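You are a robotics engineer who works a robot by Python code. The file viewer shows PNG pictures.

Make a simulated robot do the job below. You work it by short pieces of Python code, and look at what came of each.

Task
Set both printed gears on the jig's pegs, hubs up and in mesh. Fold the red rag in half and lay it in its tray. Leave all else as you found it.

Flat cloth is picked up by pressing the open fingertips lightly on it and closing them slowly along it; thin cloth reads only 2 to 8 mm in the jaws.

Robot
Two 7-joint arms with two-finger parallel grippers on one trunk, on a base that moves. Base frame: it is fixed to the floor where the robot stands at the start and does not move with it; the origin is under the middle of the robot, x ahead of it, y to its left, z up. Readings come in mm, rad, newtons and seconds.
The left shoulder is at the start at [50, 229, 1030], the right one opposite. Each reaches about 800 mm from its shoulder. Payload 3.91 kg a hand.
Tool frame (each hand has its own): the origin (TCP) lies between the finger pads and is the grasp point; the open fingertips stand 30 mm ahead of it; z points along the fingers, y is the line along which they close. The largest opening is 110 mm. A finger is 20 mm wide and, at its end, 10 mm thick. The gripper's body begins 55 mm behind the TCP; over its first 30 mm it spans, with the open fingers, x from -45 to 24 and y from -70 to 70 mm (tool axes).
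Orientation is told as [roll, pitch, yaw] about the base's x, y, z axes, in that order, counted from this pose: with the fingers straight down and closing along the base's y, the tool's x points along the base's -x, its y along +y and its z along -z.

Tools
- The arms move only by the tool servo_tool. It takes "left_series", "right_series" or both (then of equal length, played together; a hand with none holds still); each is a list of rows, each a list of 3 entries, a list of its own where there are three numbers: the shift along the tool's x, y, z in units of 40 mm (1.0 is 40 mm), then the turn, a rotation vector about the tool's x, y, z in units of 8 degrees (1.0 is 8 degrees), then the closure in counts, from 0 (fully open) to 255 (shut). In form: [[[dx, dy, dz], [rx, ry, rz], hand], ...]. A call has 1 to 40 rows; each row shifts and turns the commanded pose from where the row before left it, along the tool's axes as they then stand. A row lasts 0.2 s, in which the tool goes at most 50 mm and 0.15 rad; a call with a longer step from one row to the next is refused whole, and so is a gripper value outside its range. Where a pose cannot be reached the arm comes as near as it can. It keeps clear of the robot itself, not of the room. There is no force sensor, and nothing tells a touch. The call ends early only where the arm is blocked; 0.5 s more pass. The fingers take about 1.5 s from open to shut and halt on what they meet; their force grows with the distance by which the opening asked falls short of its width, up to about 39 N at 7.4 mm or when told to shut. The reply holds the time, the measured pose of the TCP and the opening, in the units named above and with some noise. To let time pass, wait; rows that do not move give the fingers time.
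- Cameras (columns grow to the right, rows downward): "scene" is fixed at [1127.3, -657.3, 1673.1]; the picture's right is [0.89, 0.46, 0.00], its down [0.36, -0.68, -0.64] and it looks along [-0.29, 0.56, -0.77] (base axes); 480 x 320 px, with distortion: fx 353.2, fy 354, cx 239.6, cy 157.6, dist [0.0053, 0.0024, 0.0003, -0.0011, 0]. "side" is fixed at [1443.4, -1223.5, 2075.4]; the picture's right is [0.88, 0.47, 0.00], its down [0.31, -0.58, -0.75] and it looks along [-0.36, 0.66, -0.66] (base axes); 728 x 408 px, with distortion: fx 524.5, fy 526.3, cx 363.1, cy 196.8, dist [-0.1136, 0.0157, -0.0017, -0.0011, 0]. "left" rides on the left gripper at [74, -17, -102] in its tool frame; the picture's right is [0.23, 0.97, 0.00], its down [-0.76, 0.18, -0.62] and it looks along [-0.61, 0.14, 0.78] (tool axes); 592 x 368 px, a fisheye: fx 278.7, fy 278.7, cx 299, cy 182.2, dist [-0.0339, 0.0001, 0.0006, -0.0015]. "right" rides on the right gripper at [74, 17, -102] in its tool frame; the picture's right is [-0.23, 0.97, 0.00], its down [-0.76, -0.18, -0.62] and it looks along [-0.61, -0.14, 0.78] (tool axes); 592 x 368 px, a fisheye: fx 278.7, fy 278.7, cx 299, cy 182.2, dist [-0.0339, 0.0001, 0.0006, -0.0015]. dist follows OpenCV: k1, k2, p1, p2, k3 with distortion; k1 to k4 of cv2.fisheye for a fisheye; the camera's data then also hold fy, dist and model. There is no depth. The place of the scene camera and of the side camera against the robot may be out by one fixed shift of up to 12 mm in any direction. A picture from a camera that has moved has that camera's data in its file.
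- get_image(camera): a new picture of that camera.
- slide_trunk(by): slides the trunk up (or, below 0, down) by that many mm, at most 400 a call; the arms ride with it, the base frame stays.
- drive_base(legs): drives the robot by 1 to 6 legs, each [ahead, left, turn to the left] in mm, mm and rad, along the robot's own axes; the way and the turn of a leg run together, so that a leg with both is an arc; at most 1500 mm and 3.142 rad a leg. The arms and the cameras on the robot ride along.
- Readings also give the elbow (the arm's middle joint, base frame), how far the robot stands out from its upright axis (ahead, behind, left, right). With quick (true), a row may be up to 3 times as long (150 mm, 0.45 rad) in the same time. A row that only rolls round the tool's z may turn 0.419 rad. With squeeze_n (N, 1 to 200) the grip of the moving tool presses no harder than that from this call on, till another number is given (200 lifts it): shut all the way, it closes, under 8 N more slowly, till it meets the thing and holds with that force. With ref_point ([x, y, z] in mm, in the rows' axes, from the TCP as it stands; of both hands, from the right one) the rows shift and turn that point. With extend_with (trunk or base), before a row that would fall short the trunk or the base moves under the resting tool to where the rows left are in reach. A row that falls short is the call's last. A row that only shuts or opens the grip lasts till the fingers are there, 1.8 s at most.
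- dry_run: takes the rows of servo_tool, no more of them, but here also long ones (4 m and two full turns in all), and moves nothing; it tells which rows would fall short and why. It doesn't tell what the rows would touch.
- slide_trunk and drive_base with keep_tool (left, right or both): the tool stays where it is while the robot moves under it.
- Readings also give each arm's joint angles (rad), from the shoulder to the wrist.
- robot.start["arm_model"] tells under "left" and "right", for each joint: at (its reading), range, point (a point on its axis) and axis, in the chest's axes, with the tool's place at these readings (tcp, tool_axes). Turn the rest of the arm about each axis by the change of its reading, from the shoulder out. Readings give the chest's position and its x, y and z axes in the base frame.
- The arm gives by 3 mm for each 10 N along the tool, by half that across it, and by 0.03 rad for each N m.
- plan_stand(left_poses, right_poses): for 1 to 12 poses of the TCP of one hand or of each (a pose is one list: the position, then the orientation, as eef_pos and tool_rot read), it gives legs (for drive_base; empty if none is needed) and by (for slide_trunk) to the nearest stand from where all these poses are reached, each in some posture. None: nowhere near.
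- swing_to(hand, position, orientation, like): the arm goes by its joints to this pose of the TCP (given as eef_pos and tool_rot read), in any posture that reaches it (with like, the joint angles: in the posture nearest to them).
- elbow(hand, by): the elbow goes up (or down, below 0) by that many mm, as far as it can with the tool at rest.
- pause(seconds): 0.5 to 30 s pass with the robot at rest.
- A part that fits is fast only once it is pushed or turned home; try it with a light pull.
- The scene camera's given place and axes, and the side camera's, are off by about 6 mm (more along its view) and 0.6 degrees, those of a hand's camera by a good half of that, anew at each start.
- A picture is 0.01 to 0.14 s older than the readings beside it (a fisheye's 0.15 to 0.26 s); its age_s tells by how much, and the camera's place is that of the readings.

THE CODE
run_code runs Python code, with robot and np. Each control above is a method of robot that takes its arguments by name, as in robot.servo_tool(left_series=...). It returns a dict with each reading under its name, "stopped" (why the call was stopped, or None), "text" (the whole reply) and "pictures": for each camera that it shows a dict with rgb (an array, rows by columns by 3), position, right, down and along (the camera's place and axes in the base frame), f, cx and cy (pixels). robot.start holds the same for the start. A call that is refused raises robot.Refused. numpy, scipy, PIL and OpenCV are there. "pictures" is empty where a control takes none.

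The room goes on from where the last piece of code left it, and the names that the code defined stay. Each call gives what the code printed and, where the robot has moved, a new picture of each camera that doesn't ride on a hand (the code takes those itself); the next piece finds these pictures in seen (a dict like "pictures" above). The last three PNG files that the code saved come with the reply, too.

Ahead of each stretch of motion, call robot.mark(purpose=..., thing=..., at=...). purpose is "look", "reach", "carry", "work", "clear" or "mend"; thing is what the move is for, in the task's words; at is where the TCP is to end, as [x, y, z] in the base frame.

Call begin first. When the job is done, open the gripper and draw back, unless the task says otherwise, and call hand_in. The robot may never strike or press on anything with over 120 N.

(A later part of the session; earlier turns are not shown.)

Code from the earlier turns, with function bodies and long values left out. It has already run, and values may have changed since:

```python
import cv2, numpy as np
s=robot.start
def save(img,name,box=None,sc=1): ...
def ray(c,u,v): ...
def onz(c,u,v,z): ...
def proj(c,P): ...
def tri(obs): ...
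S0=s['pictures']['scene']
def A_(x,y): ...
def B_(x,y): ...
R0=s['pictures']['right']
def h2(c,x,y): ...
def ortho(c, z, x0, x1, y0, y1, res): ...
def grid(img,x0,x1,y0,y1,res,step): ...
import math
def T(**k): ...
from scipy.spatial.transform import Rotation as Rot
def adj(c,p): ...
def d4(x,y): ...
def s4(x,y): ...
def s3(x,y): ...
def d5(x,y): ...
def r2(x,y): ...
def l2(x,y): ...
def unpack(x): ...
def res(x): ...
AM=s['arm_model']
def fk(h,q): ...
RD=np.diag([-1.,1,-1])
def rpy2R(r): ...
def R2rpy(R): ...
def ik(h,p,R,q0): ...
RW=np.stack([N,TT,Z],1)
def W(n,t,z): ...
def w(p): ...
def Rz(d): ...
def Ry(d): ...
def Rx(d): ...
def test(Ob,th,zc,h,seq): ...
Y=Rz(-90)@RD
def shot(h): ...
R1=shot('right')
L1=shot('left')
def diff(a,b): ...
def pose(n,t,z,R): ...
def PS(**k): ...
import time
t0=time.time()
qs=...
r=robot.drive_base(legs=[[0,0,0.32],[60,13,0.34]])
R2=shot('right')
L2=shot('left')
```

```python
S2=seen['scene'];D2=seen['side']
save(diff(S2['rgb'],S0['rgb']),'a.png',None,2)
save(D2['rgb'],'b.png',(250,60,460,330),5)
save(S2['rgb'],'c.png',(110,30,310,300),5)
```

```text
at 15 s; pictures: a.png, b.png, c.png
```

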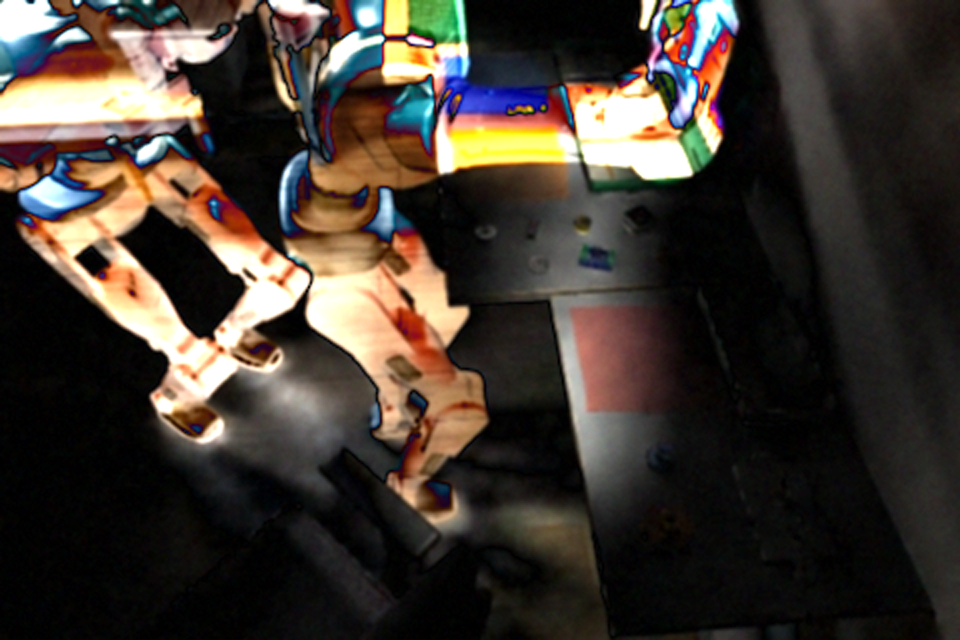

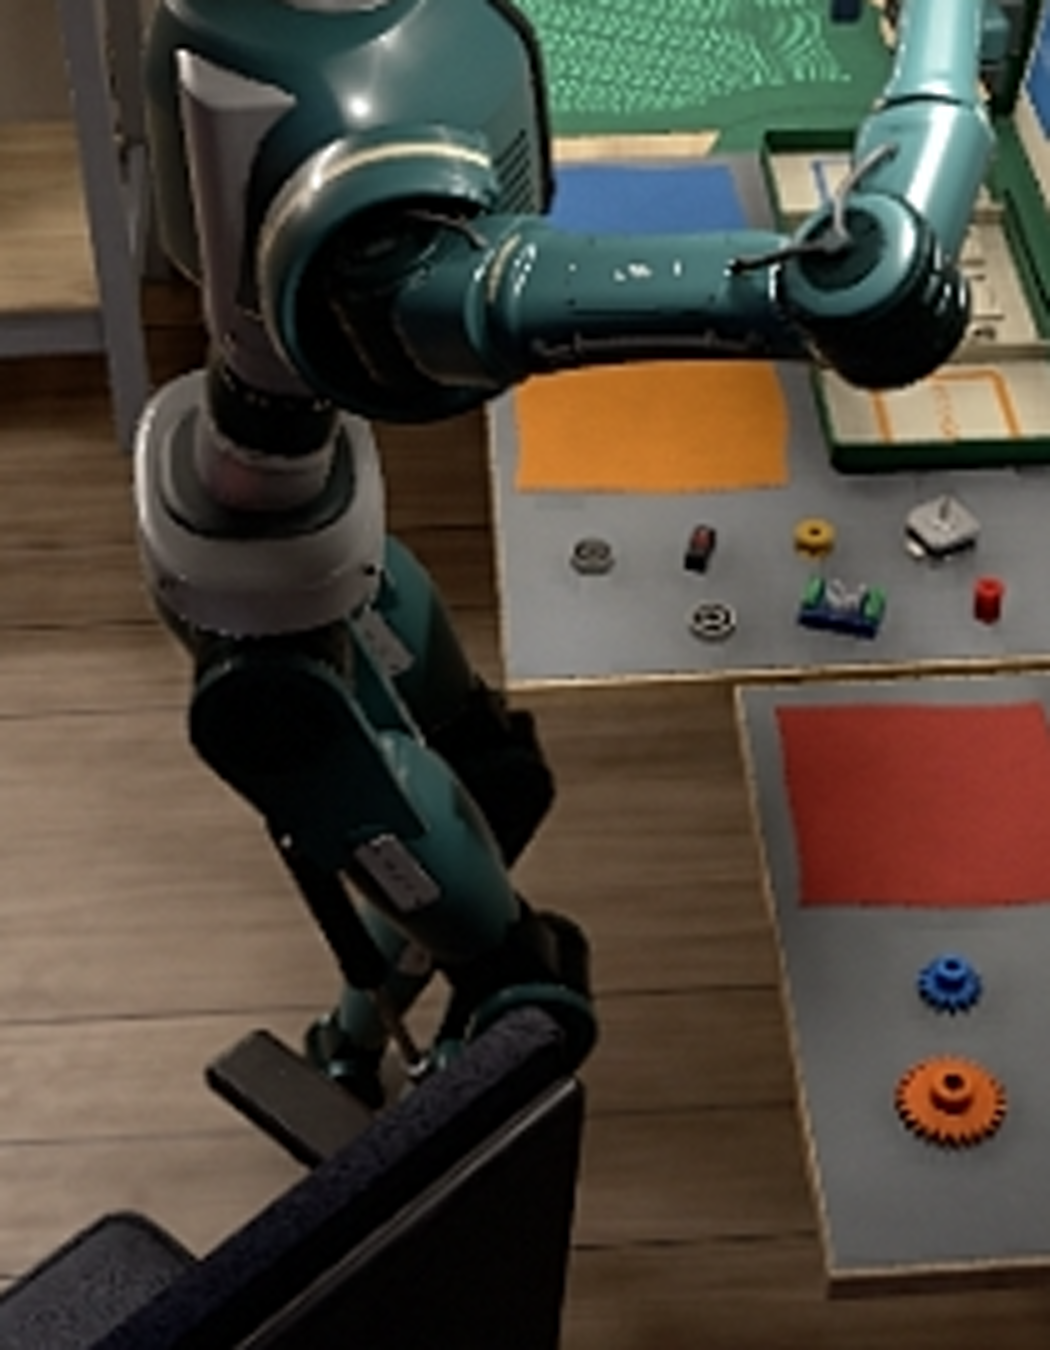

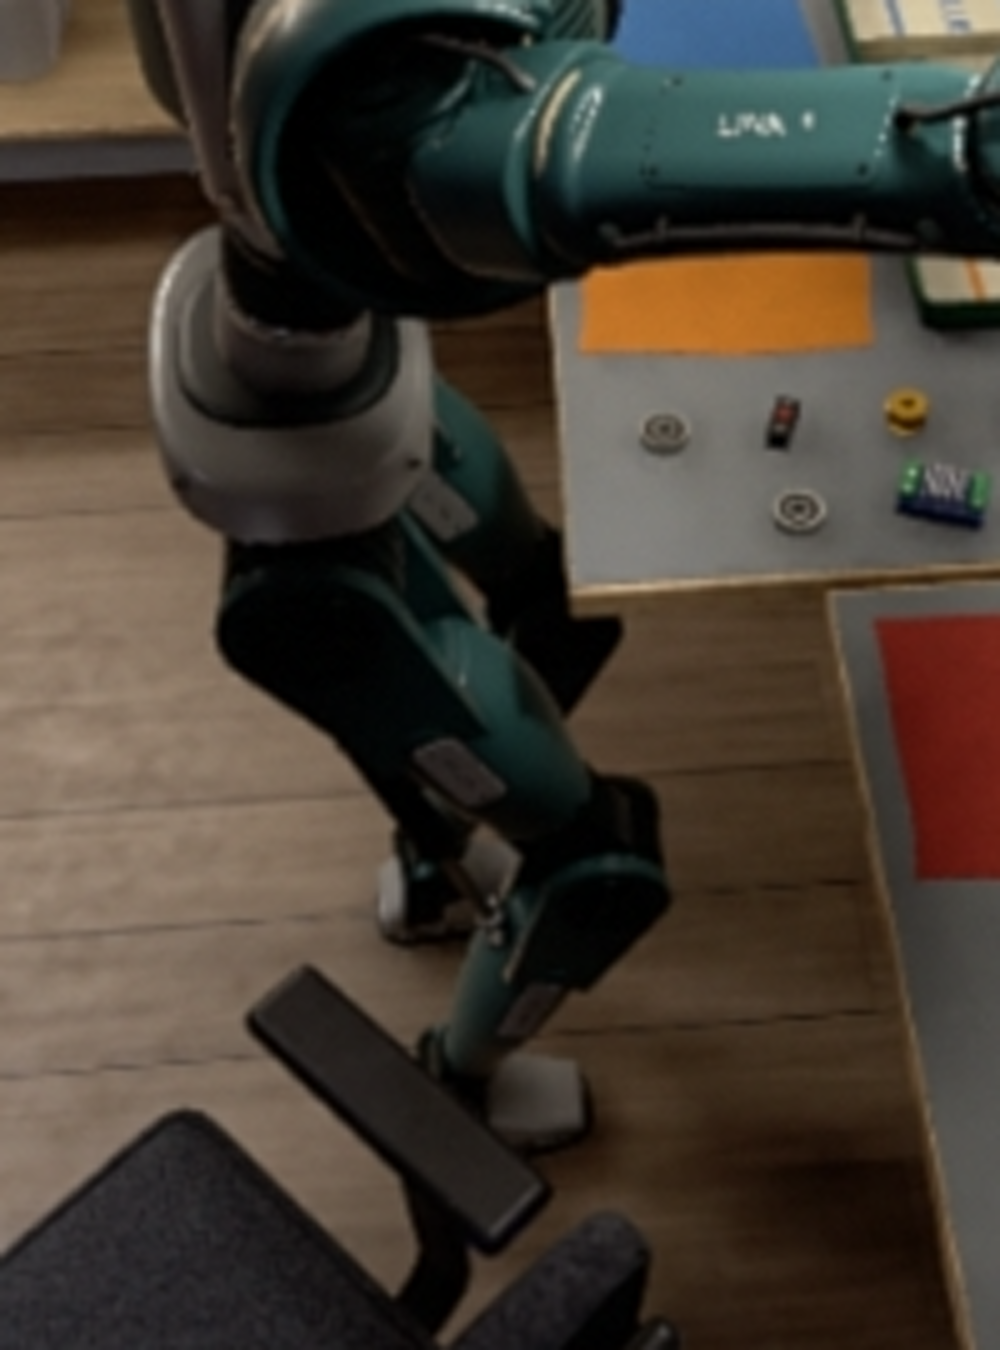

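```python
o2={'rag1':[h2(R1,793,79),h2(L1,442,81)],'rag2':[h2(R1,883,219),h2(L1,513,259),h2(R2,506,180),h2(L2,188,116)],'rag3':[h2(R1,750,314),h2(R2,337,209)],'rag4':[h2(R1,644,195),h2(L1,280,161),h2(R2,296,44)],
'orange':[h2(R1,570,347),h2(L1,201,283),h2(R2,182,160)],'blue':[h2(R1,641,303),h2(L1,257,262),h2(R2,244,143)],'FR':[h2(R1,453,347),h2(L1,134,251),h2(R2,121,119)],'FL':[h2(R1,799,43),h2(L1,460,44)],
'peg1':[h2(R1,678,415),h2(R2,238,273)],'peg2':[h2(R1,648,434),h2(R2,203,281)]}
for k,o in o2.items():
    p,e=tri(o);print(k,w(p),e)
CMD={}
def meas(r,h): return np.array(r[h+'_eef_pos'],float),rpy2R(r[h+'_tool_rot'])
def resync(r,h): CMD[h]=list(meas(r,h))+[CMD.get(h,[0,0,0])[2]]
for h in('left','right'):resync(r,h)
def G(width): return float(np.clip(255*(1-width/110.),0,255))
def mkrows(h,poses):
    p,R,g=CMD[h];rows=[]
    for p1,R1_,g1 in poses:
        d=R.T@(p1-p)/40;a=Rot.from_matrix(R.T@R1_).as_rotvec()/math.radians(8)
        rows.append([[float(x) for x in d],[float(x) for x in a],int(round(g1))]);p,R,g=p1,R1_,g1
    return rows
def interp(h,wps,start=None):
    # wps: (pos wall, R wall or None, grip or None, rows, ease)
    p,R,g=start or CMD[h];out=[]
    for wp in wps:
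        p1=W(*wp[0]);Rn=R if wp[1] is None else RW@wp[1];g1=g if wp[2] is None else wp[2];n=wp[3];ease=wp[4] if len(wp)>4 else 'lin'
        rv=Rot.from_matrix(R.T@Rn).as_rotvec()
        for i in range(1,n+1):
            u=i/n
            if ease=='io':u=(1-math.cos(math.pi*u))/2
            elif ease=='o':u=math.sin(math.pi*u/2)
            elif ease=='i':u=1-math.cos(math.pi*u/2)
            out.append((p+(p1-p)*u,R@Rot.from_rotvec(rv*u).as_matrix(),g+(g1-g)*u))
        p,R,g=p1,Rn,g1
    return out
def show(r,h):
    p,R=meas(r,h);e=Rot.from_matrix(R@CMD[h][1].T).as_rotvec()
    print(h,'at',w(p),'cmd',w(CMD[h][0]),'rot err deg',np.round(np.degrees(w(e)),2).tolist(),'width',r[h+'_width'],'q',r[h+'_joint angles'],'elbow',w(r[h+'_elbow']),'chest',w(r['chest position']),'stopped',r['stopped'])
def play(dry=False,kw={},**hands):
    a={h+'_series':mkrows(h,ps) for h,ps in hands.items()}
    if dry:
        x=robot.dry_run(**a);print(x['text']);return x
    x=robot.servo_tool(**a,**kw)
    for h,ps in hands.items():
        CMD[h]=list(ps[-1]);show(x,h)
    if x['stopped']:print(x['text'])
    return x
ps=interp('right',[((852,-740,1020),Y,G(50),13,'io'),((852,-828,940),Y,None,3),((852,-828,890),Y,None,2),((852,-828,950),Y,None,2),((1000,-799,950),Y,None,4),((1000,-799,890),Y,None,2),((1000,-845,950),Y,None,2),((1000,-845,888),Y,None,2)])
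x=play(dry=True,right=ps)
```

```text
rag1 [ 789.  -472.9  842.4] [1.0, 1.0]
rag2 [ 968.1 -484.   858. ] [1.0, 8.7, 8.5, 1.5]
rag3 [ 950.9 -664.1  875. ] [1.3, 1.3]
rag4 [ 779.  -659.2  857. ] [0.3, 6.2, 6.5]
orange [ 842.9 -826.5  883.4] [1.6, 7.3, 7.6]
blue [ 856.2 -736.4  879.8] [0.5, 8.3, 8.5]
FR [ 758.3 -932.7  860.5] [1.0, 7.7, 7.0]
FL [ 764.1 -444.8  843.1] [1.4, 1.4]
peg1 [ 977.7 -793.4  911.5] [0.4, 0.4]
peg2 [ 965.9 -829.3  928.5] [3.6, 3.6]
every row is in reach
at 15 s; pictures: scene, side
```

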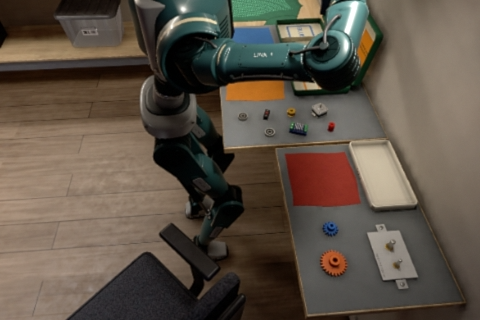

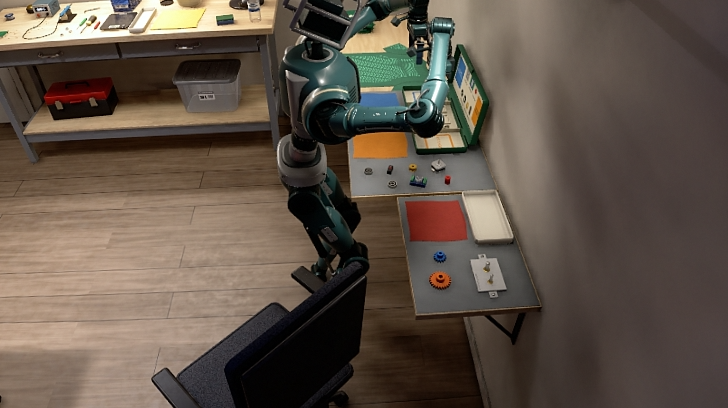

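```python
robot.mark(purpose='reach',thing='orange gear',at=[float(x) for x in W(865,-775,985)])
r=play(right=interp('right',[((865,-775,985),Y,G(50),19,'io')]))
R3=shot('right');save(R3['rgb'],'a.png',None,2)
```

```text
right at [ 865.7 -775.   984.3] cmd [ 865. -775.  985.] rot err deg [0.29, -0.23, -0.16] width 51.0 q [1.646, 1.688, -1.752, 1.726, -1.592, 1.461, -1.44] elbow [ 565.1 -793.6 1204.2] chest [ 484.8 -259.9 1211.4] stopped None
at 19 s; pictures: scene, side, a.png
```

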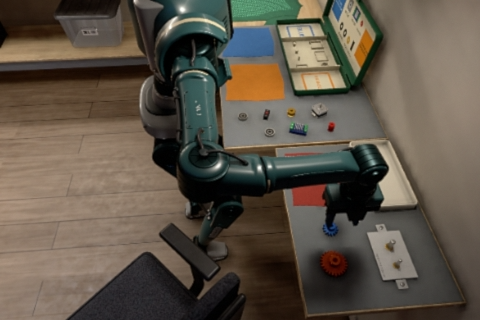

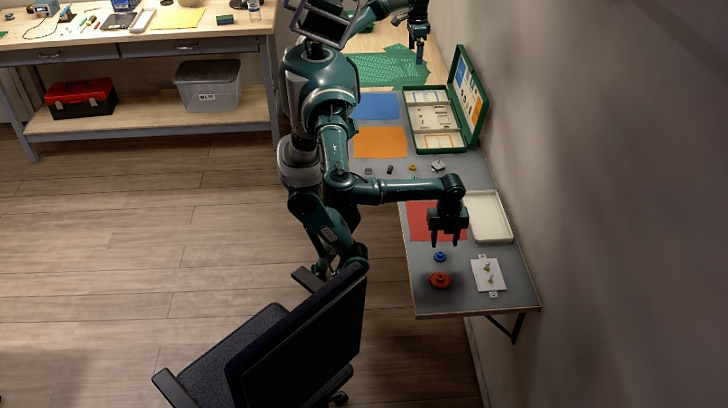

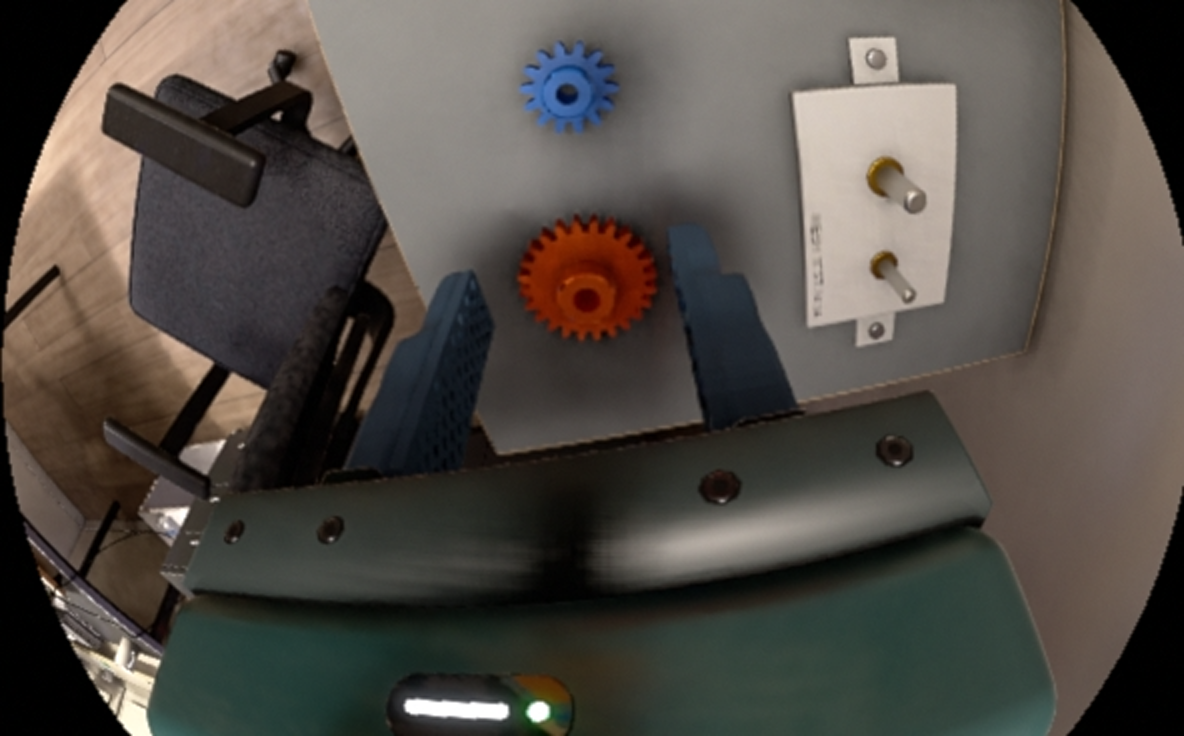

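```python
def shots(h,n=6):
    rs=[robot.get_image(camera=h) for _ in range(n)]
    cs=[x['pictures'][h] for x in rs];c=dict(cs[0])
    c['rgb']=np.mean([x['rgb'] for x in cs],0).round().astype(np.uint8)
    for k in('position','right','down','along'):c[k]=np.mean([x[k] for x in cs],0)
    c['pos_sd']=np.std([x['position'] for x in cs],0)
    if h+'_eef_pos' in rs[0]:
        c['tcp']=np.mean([x[h+'_eef_pos'] for x in rs],0);c['R']=Rot.from_matrix([rpy2R(x[h+'_tool_rot']) for x in rs]).mean().as_matrix();c['width']=np.mean([x[h+'_width'] for x in rs])
    return c
R3=shots('right',8);print(R3['pos_sd'],w(R3['position']),R3.keys())
def bright(img,g=0.7):return (255*(img/255.)**g).astype(np.uint8)
save(bright(R3['rgb']),'a.png',(240,10,350,180),7)
save(R3['rgb'],'b.png',(385,10,495,180),7)
```

```text
[0. 0. 0.] [ 881.2 -700.3 1085.4] dict_keys(['position', 'right', 'down', 'along', 'f', 'cx', 'cy', 'fy', 'dist', 'model', 'age_s', 'rgb', 'pos_sd'])
at 19 s; pictures: a.png, b.png
```

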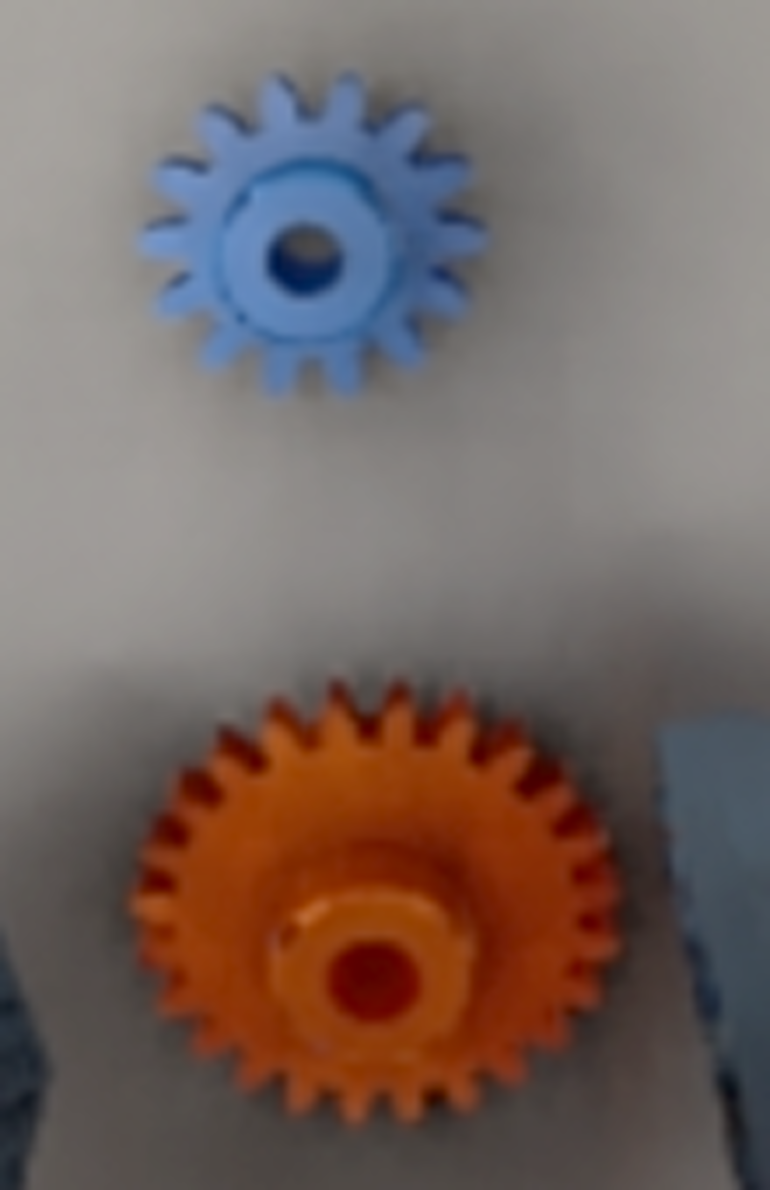

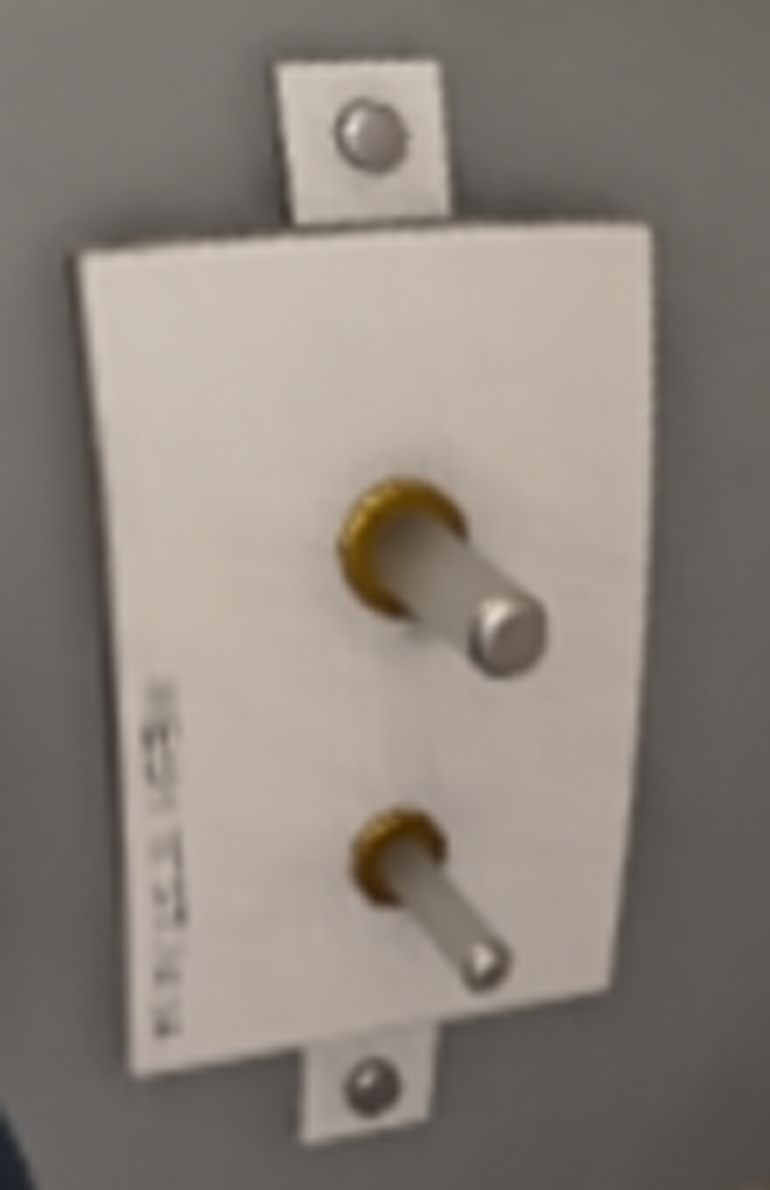

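```python
def wcam(c):
    c=dict(c)
    for k in('position','right','down','along'):c[k]=RW.T@np.array(c[k],float)
    return c
C3=wcam(R3)
def zp(x,y,x0,y0,sc):return (x0+(x+.5)/sc-.5,y0+(y+.5)/sc-.5)
for nm,uv in {'orange':zp(373,980,240,10,7),'blue':zp(305,260,240,10,7),'peg1':zp(508,637,385,10,7),'peg2':zp(487,963,385,10,7),'w1':zp(403,548,385,10,7),'w2':zp(398,857,385,10,7)}.items():
    print(nm,[onz(C3,*uv,z)[:2] for z in (855,860,865,870,875,880,885,890)])
for c,p in((R0,s),):print(c['position'])
print(R1['position'],L1['position'],R2['position'],L2['position'])
print(robot.get_image(camera='right')['text'])
b=(800,1070,-900,-690,0.25)
save(grid(bright(ortho(C3,858,*b)),*b,20),'a.png')
```

```text
orange [array([ 843.6, -836.2]), array([ 844.4, -833.2]), array([ 845.2, -830.3]), array([ 846. , -827.3]), array([ 846.8, -824.4]), array([ 847.6, -821.4]), array([ 848.5, -818.5]), array([ 849.3, -815.5])]
blue [array([ 860. , -737.2]), array([ 860.4, -736.4]), array([ 860.9, -735.6]), array([ 861.4, -734.8]), array([ 861.8, -734. ]), array([ 862.3, -733.2]), array([ 862.7, -732.4]), array([ 863.2, -731.6])]
peg1 [array([1014.5, -813.9]), array([1011.6, -811.4]), array([1008.7, -809. ]), array([1005.8, -806.5]), array([1002.9, -804. ]), array([1000. , -801.6]), array([ 997.1, -799.1]), array([ 994.2, -796.6])]
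peg2 [array([1014.2, -869.1]), array([1011.3, -865.4]), array([1008.4, -861.7]), array([1005.6, -858.1]), array([1002.7, -854.4]), array([ 999.8, -850.7]), array([ 996.9, -847.1]), array([ 994. , -843.4])]
w1 [array([ 996.9, -798.5]), array([ 994.4, -796.4]), array([ 991.8, -794.2]), array([ 989.3, -792.1]), array([ 986.8, -790. ]), array([ 984.3, -787.8]), array([ 981.8, -785.7]), array([ 979.3, -783.6])]
w2 [array([ 996.8, -847.3]), array([ 994.2, -844.1]), array([ 991.7, -840.9]), array([ 989.2, -837.7]), array([ 986.7, -834.5]), array([ 984.2, -831.3]), array([ 981.7, -828.1]), array([ 979.2, -824.9])]
[ 309.2 -147.6 1177.3]
[ 812.8 -145.8 1356.8] [ 818.1  133.8 1330.2] [ 884.4  105.6 1356. ] [ 721.1  332.7 1329.3]
taken
at 19 s; pictures: a.png
```

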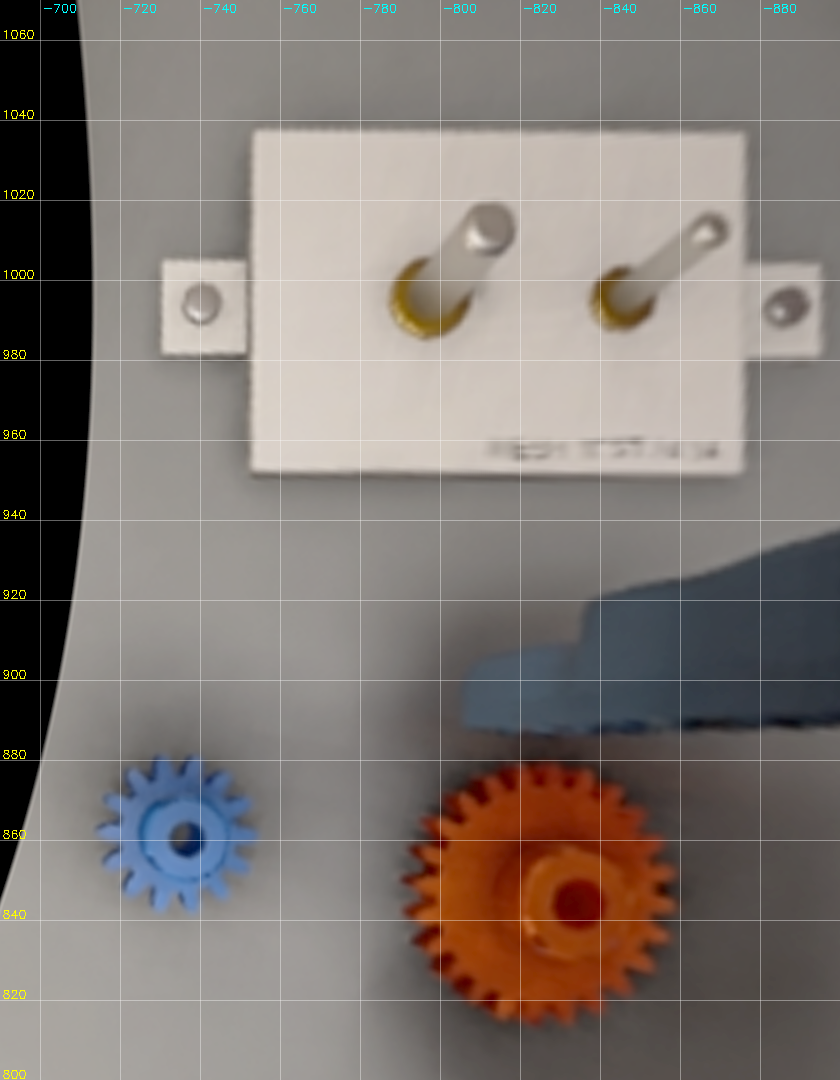

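```python
robot.mark(purpose='reach',thing='orange gear',at=[float(x) for x in W(846.5,-825,892)])
r=play(right=interp('right',[((846.5,-825,922),Y,G(46),6,'io')]))
R4=shots('right',6);C4=wcam(R4);print(C4['position'])
save(bright(R4['rgb']),'a.png',None,2)
b=(800,1070,-900,-690,0.25)
save(grid(bright(ortho(C4,859,*b)),*b,20),'b.png')
```

```text
right at [ 845.1 -824.4  921.4] cmd [ 846.5 -825.   922. ] rot err deg [0.06, -0.06, -0.21] width 45.9 q [1.536, 1.696, -1.855, 1.573, -1.566, 1.251, -1.609] elbow [ 559. -794. 1205.] chest [ 484.8 -259.9 1211.4] stopped None
[ 862.  -750.3 1022.1]
at 21 s; pictures: scene, side, a.png, b.png
```

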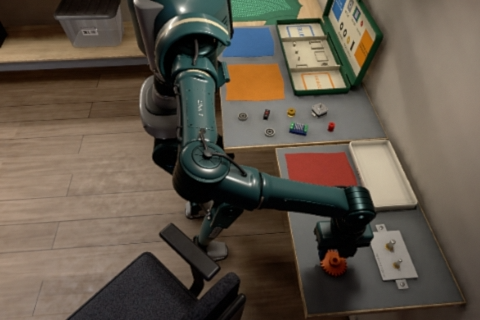

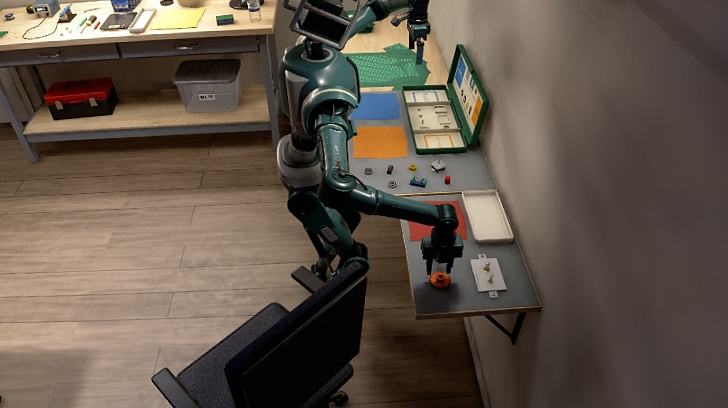

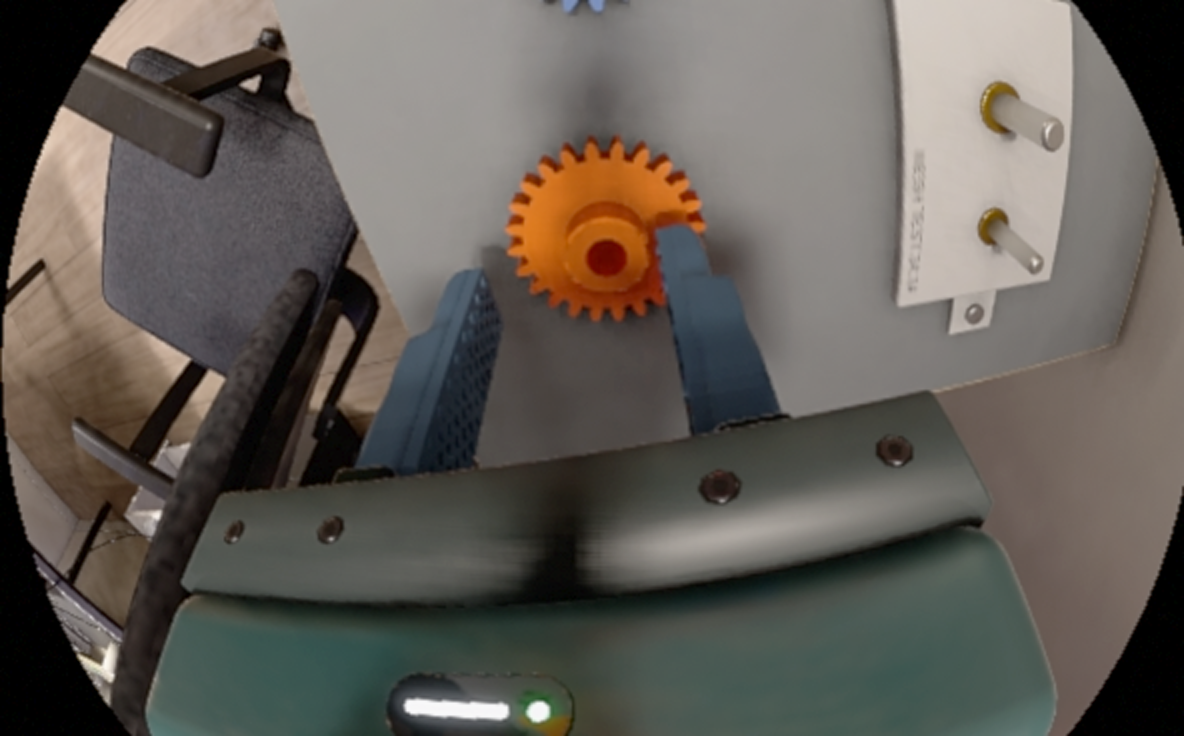

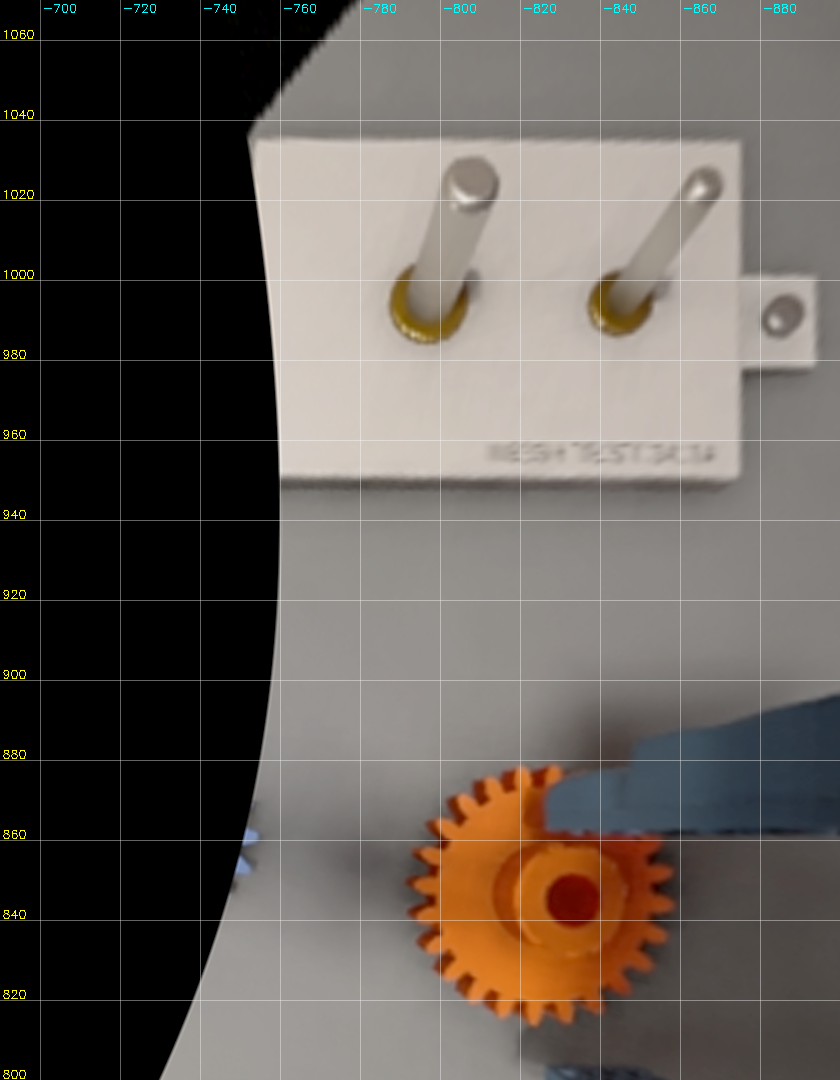

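```python
# nominal mount from start picture (right hand)
Rt0=np.array(AM['right']['tool_axes']).T
MR=np.stack([R0['right'],R0['down'],R0['along']],1);print(np.round(Rt0.T@MR,4).tolist())
def mount(h):
    sg=1 if h=='right' else -1
    pos=np.array([74,17.*sg,-102]);c=s['pictures'][h];Rt=np.array(AM[h]['tool_axes']).T
    M=Rt.T@np.stack([c['right'],c['down'],c['along']],1);U,_,V=np.linalg.svd(M);return pos,U@V
def toolcam(h,rgb=None):
    pos,M=mount(h);c=dict(s['pictures'][h]);c['position']=pos;c['right'],c['down'],c['along']=M.T;c['rgb']=rgb;return c
def overlay(c,lines,box,sc,g=0.6,col=(0,255,0)):
    img=cv2.resize(bright(c['rgb'],g)[box[1]:box[3],box[0]:box[2]],None,fx=sc,fy=sc,interpolation=cv2.INTER_CUBIC).copy()
    for L in lines:
        uv=(proj(c,L)-[box[0],box[1]]+.5)*sc-.5
        cv2.polylines(img,[np.round(uv*16).astype(np.int32)],False,col,1,cv2.LINE_AA,4)
    return img
def fingers(wd):
    L=[]
    for sg in(1,-1):
        y=sg*wd/2;y2=sg*(wd/2+10)
        L.append([[10,y,-20],[10,y,30],[-10,y,30],[-10,y,-20]]);L.append([[10,y,30],[10,y2,30],[10,y2,10]])
    return L
save(overlay(toolcam('right',R4['rgb']),fingers(46),(170,50,410,250),5),'a.png')
save(overlay(toolcam('right',R2['rgb']),fingers(110),(110,80,490,260),3),'b.png')
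save(R4['rgb'],'c.png',(435,0,545,175),7)
```

```text
[[-0.2277, -0.7611, -0.6073], [0.9738, -0.1775, -0.1427], [0.0008, -0.6239, 0.7816]]
at 21 s; pictures: a.png, b.png, c.png
```

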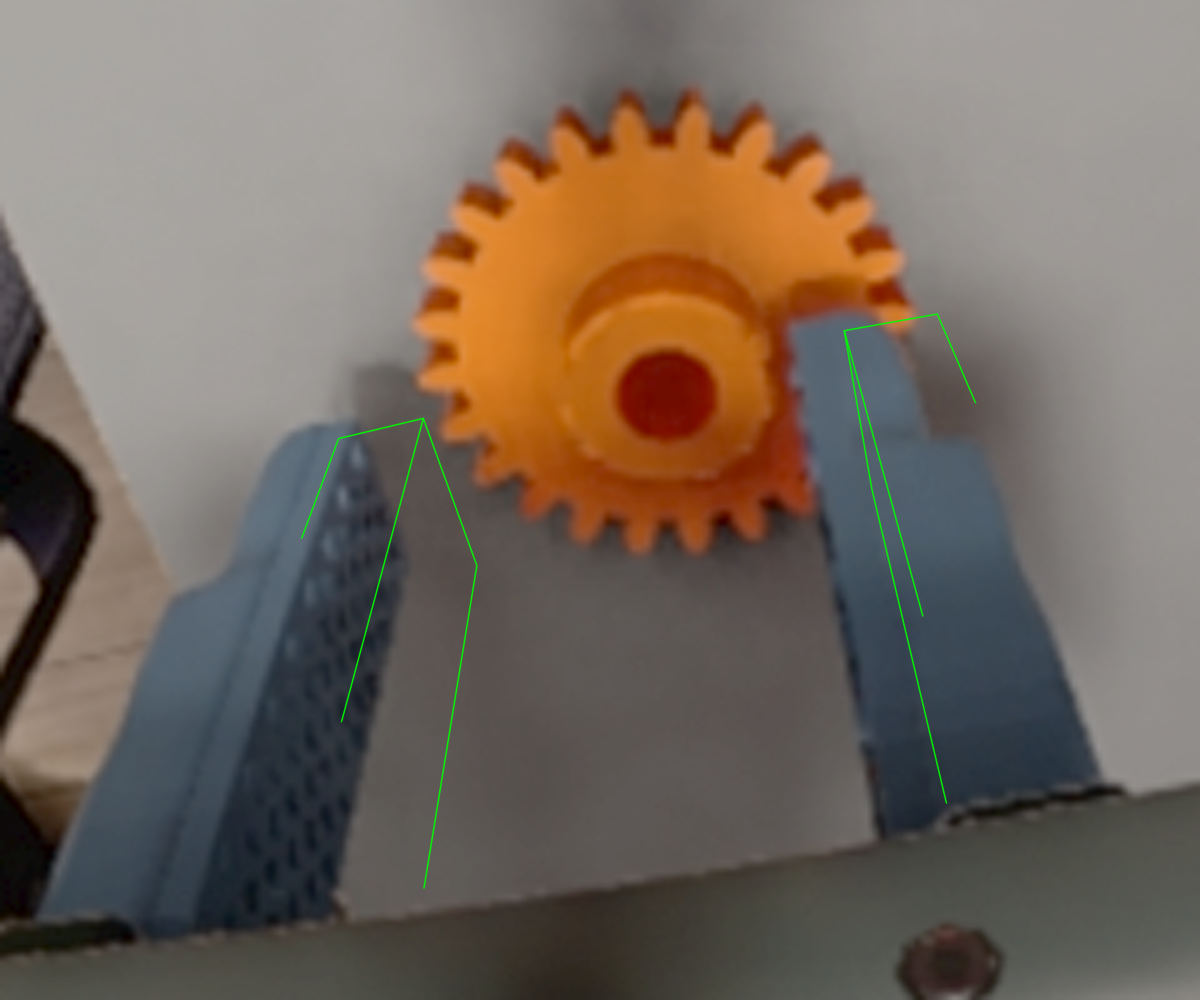

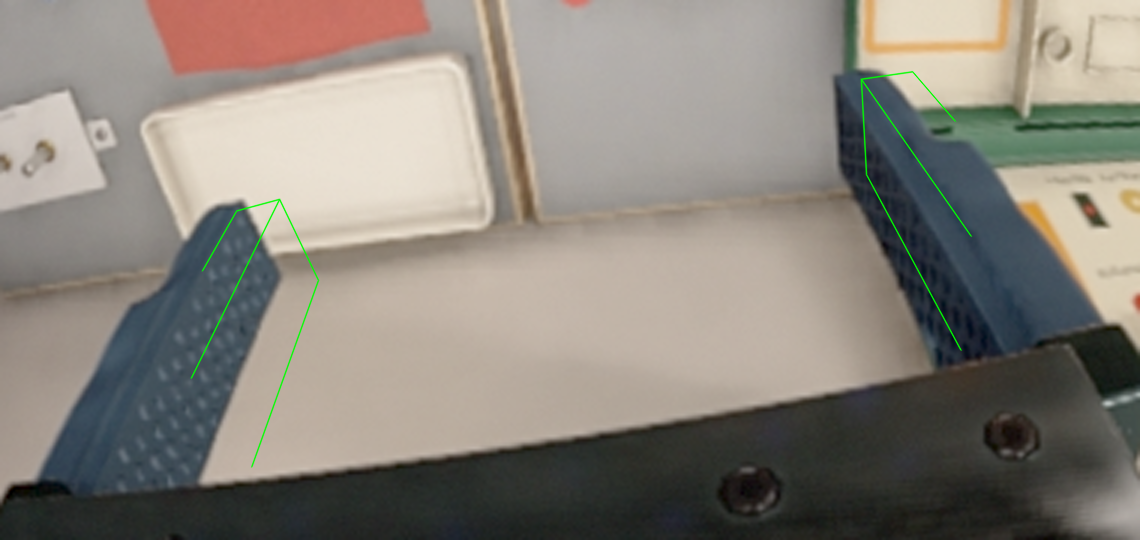

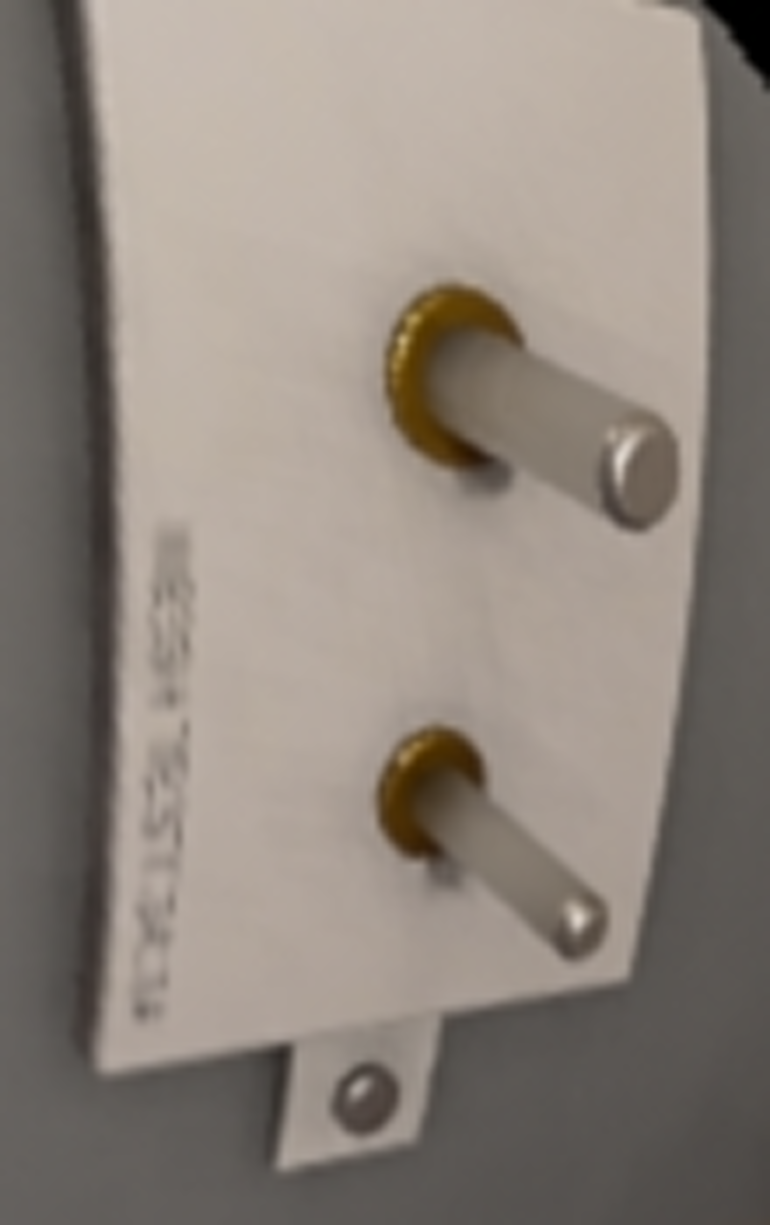

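```python
def zoom(c,box,sc,g=0.7,step=10):
    img=cv2.resize(bright(c['rgb'],g)[box[1]:box[3],box[0]:box[2]],None,fx=sc,fy=sc,interpolation=cv2.INTER_CUBIC).copy()
    return img
save(zoom(R2,(50,10,180,185),7),'a.png')
save(np.hstack([zoom(R2,(150,130,220,255),8,.55),zoom(R2,(375,90,445,215),8,.55)]),'b.png')
save(np.hstack([zoom(R4,(190,120,260,245),8,.55),zoom(R4,(315,100,385,225),8,.55)]),'c.png')
```

```text
at 21 s; pictures: a.png, b.png, c.png
```

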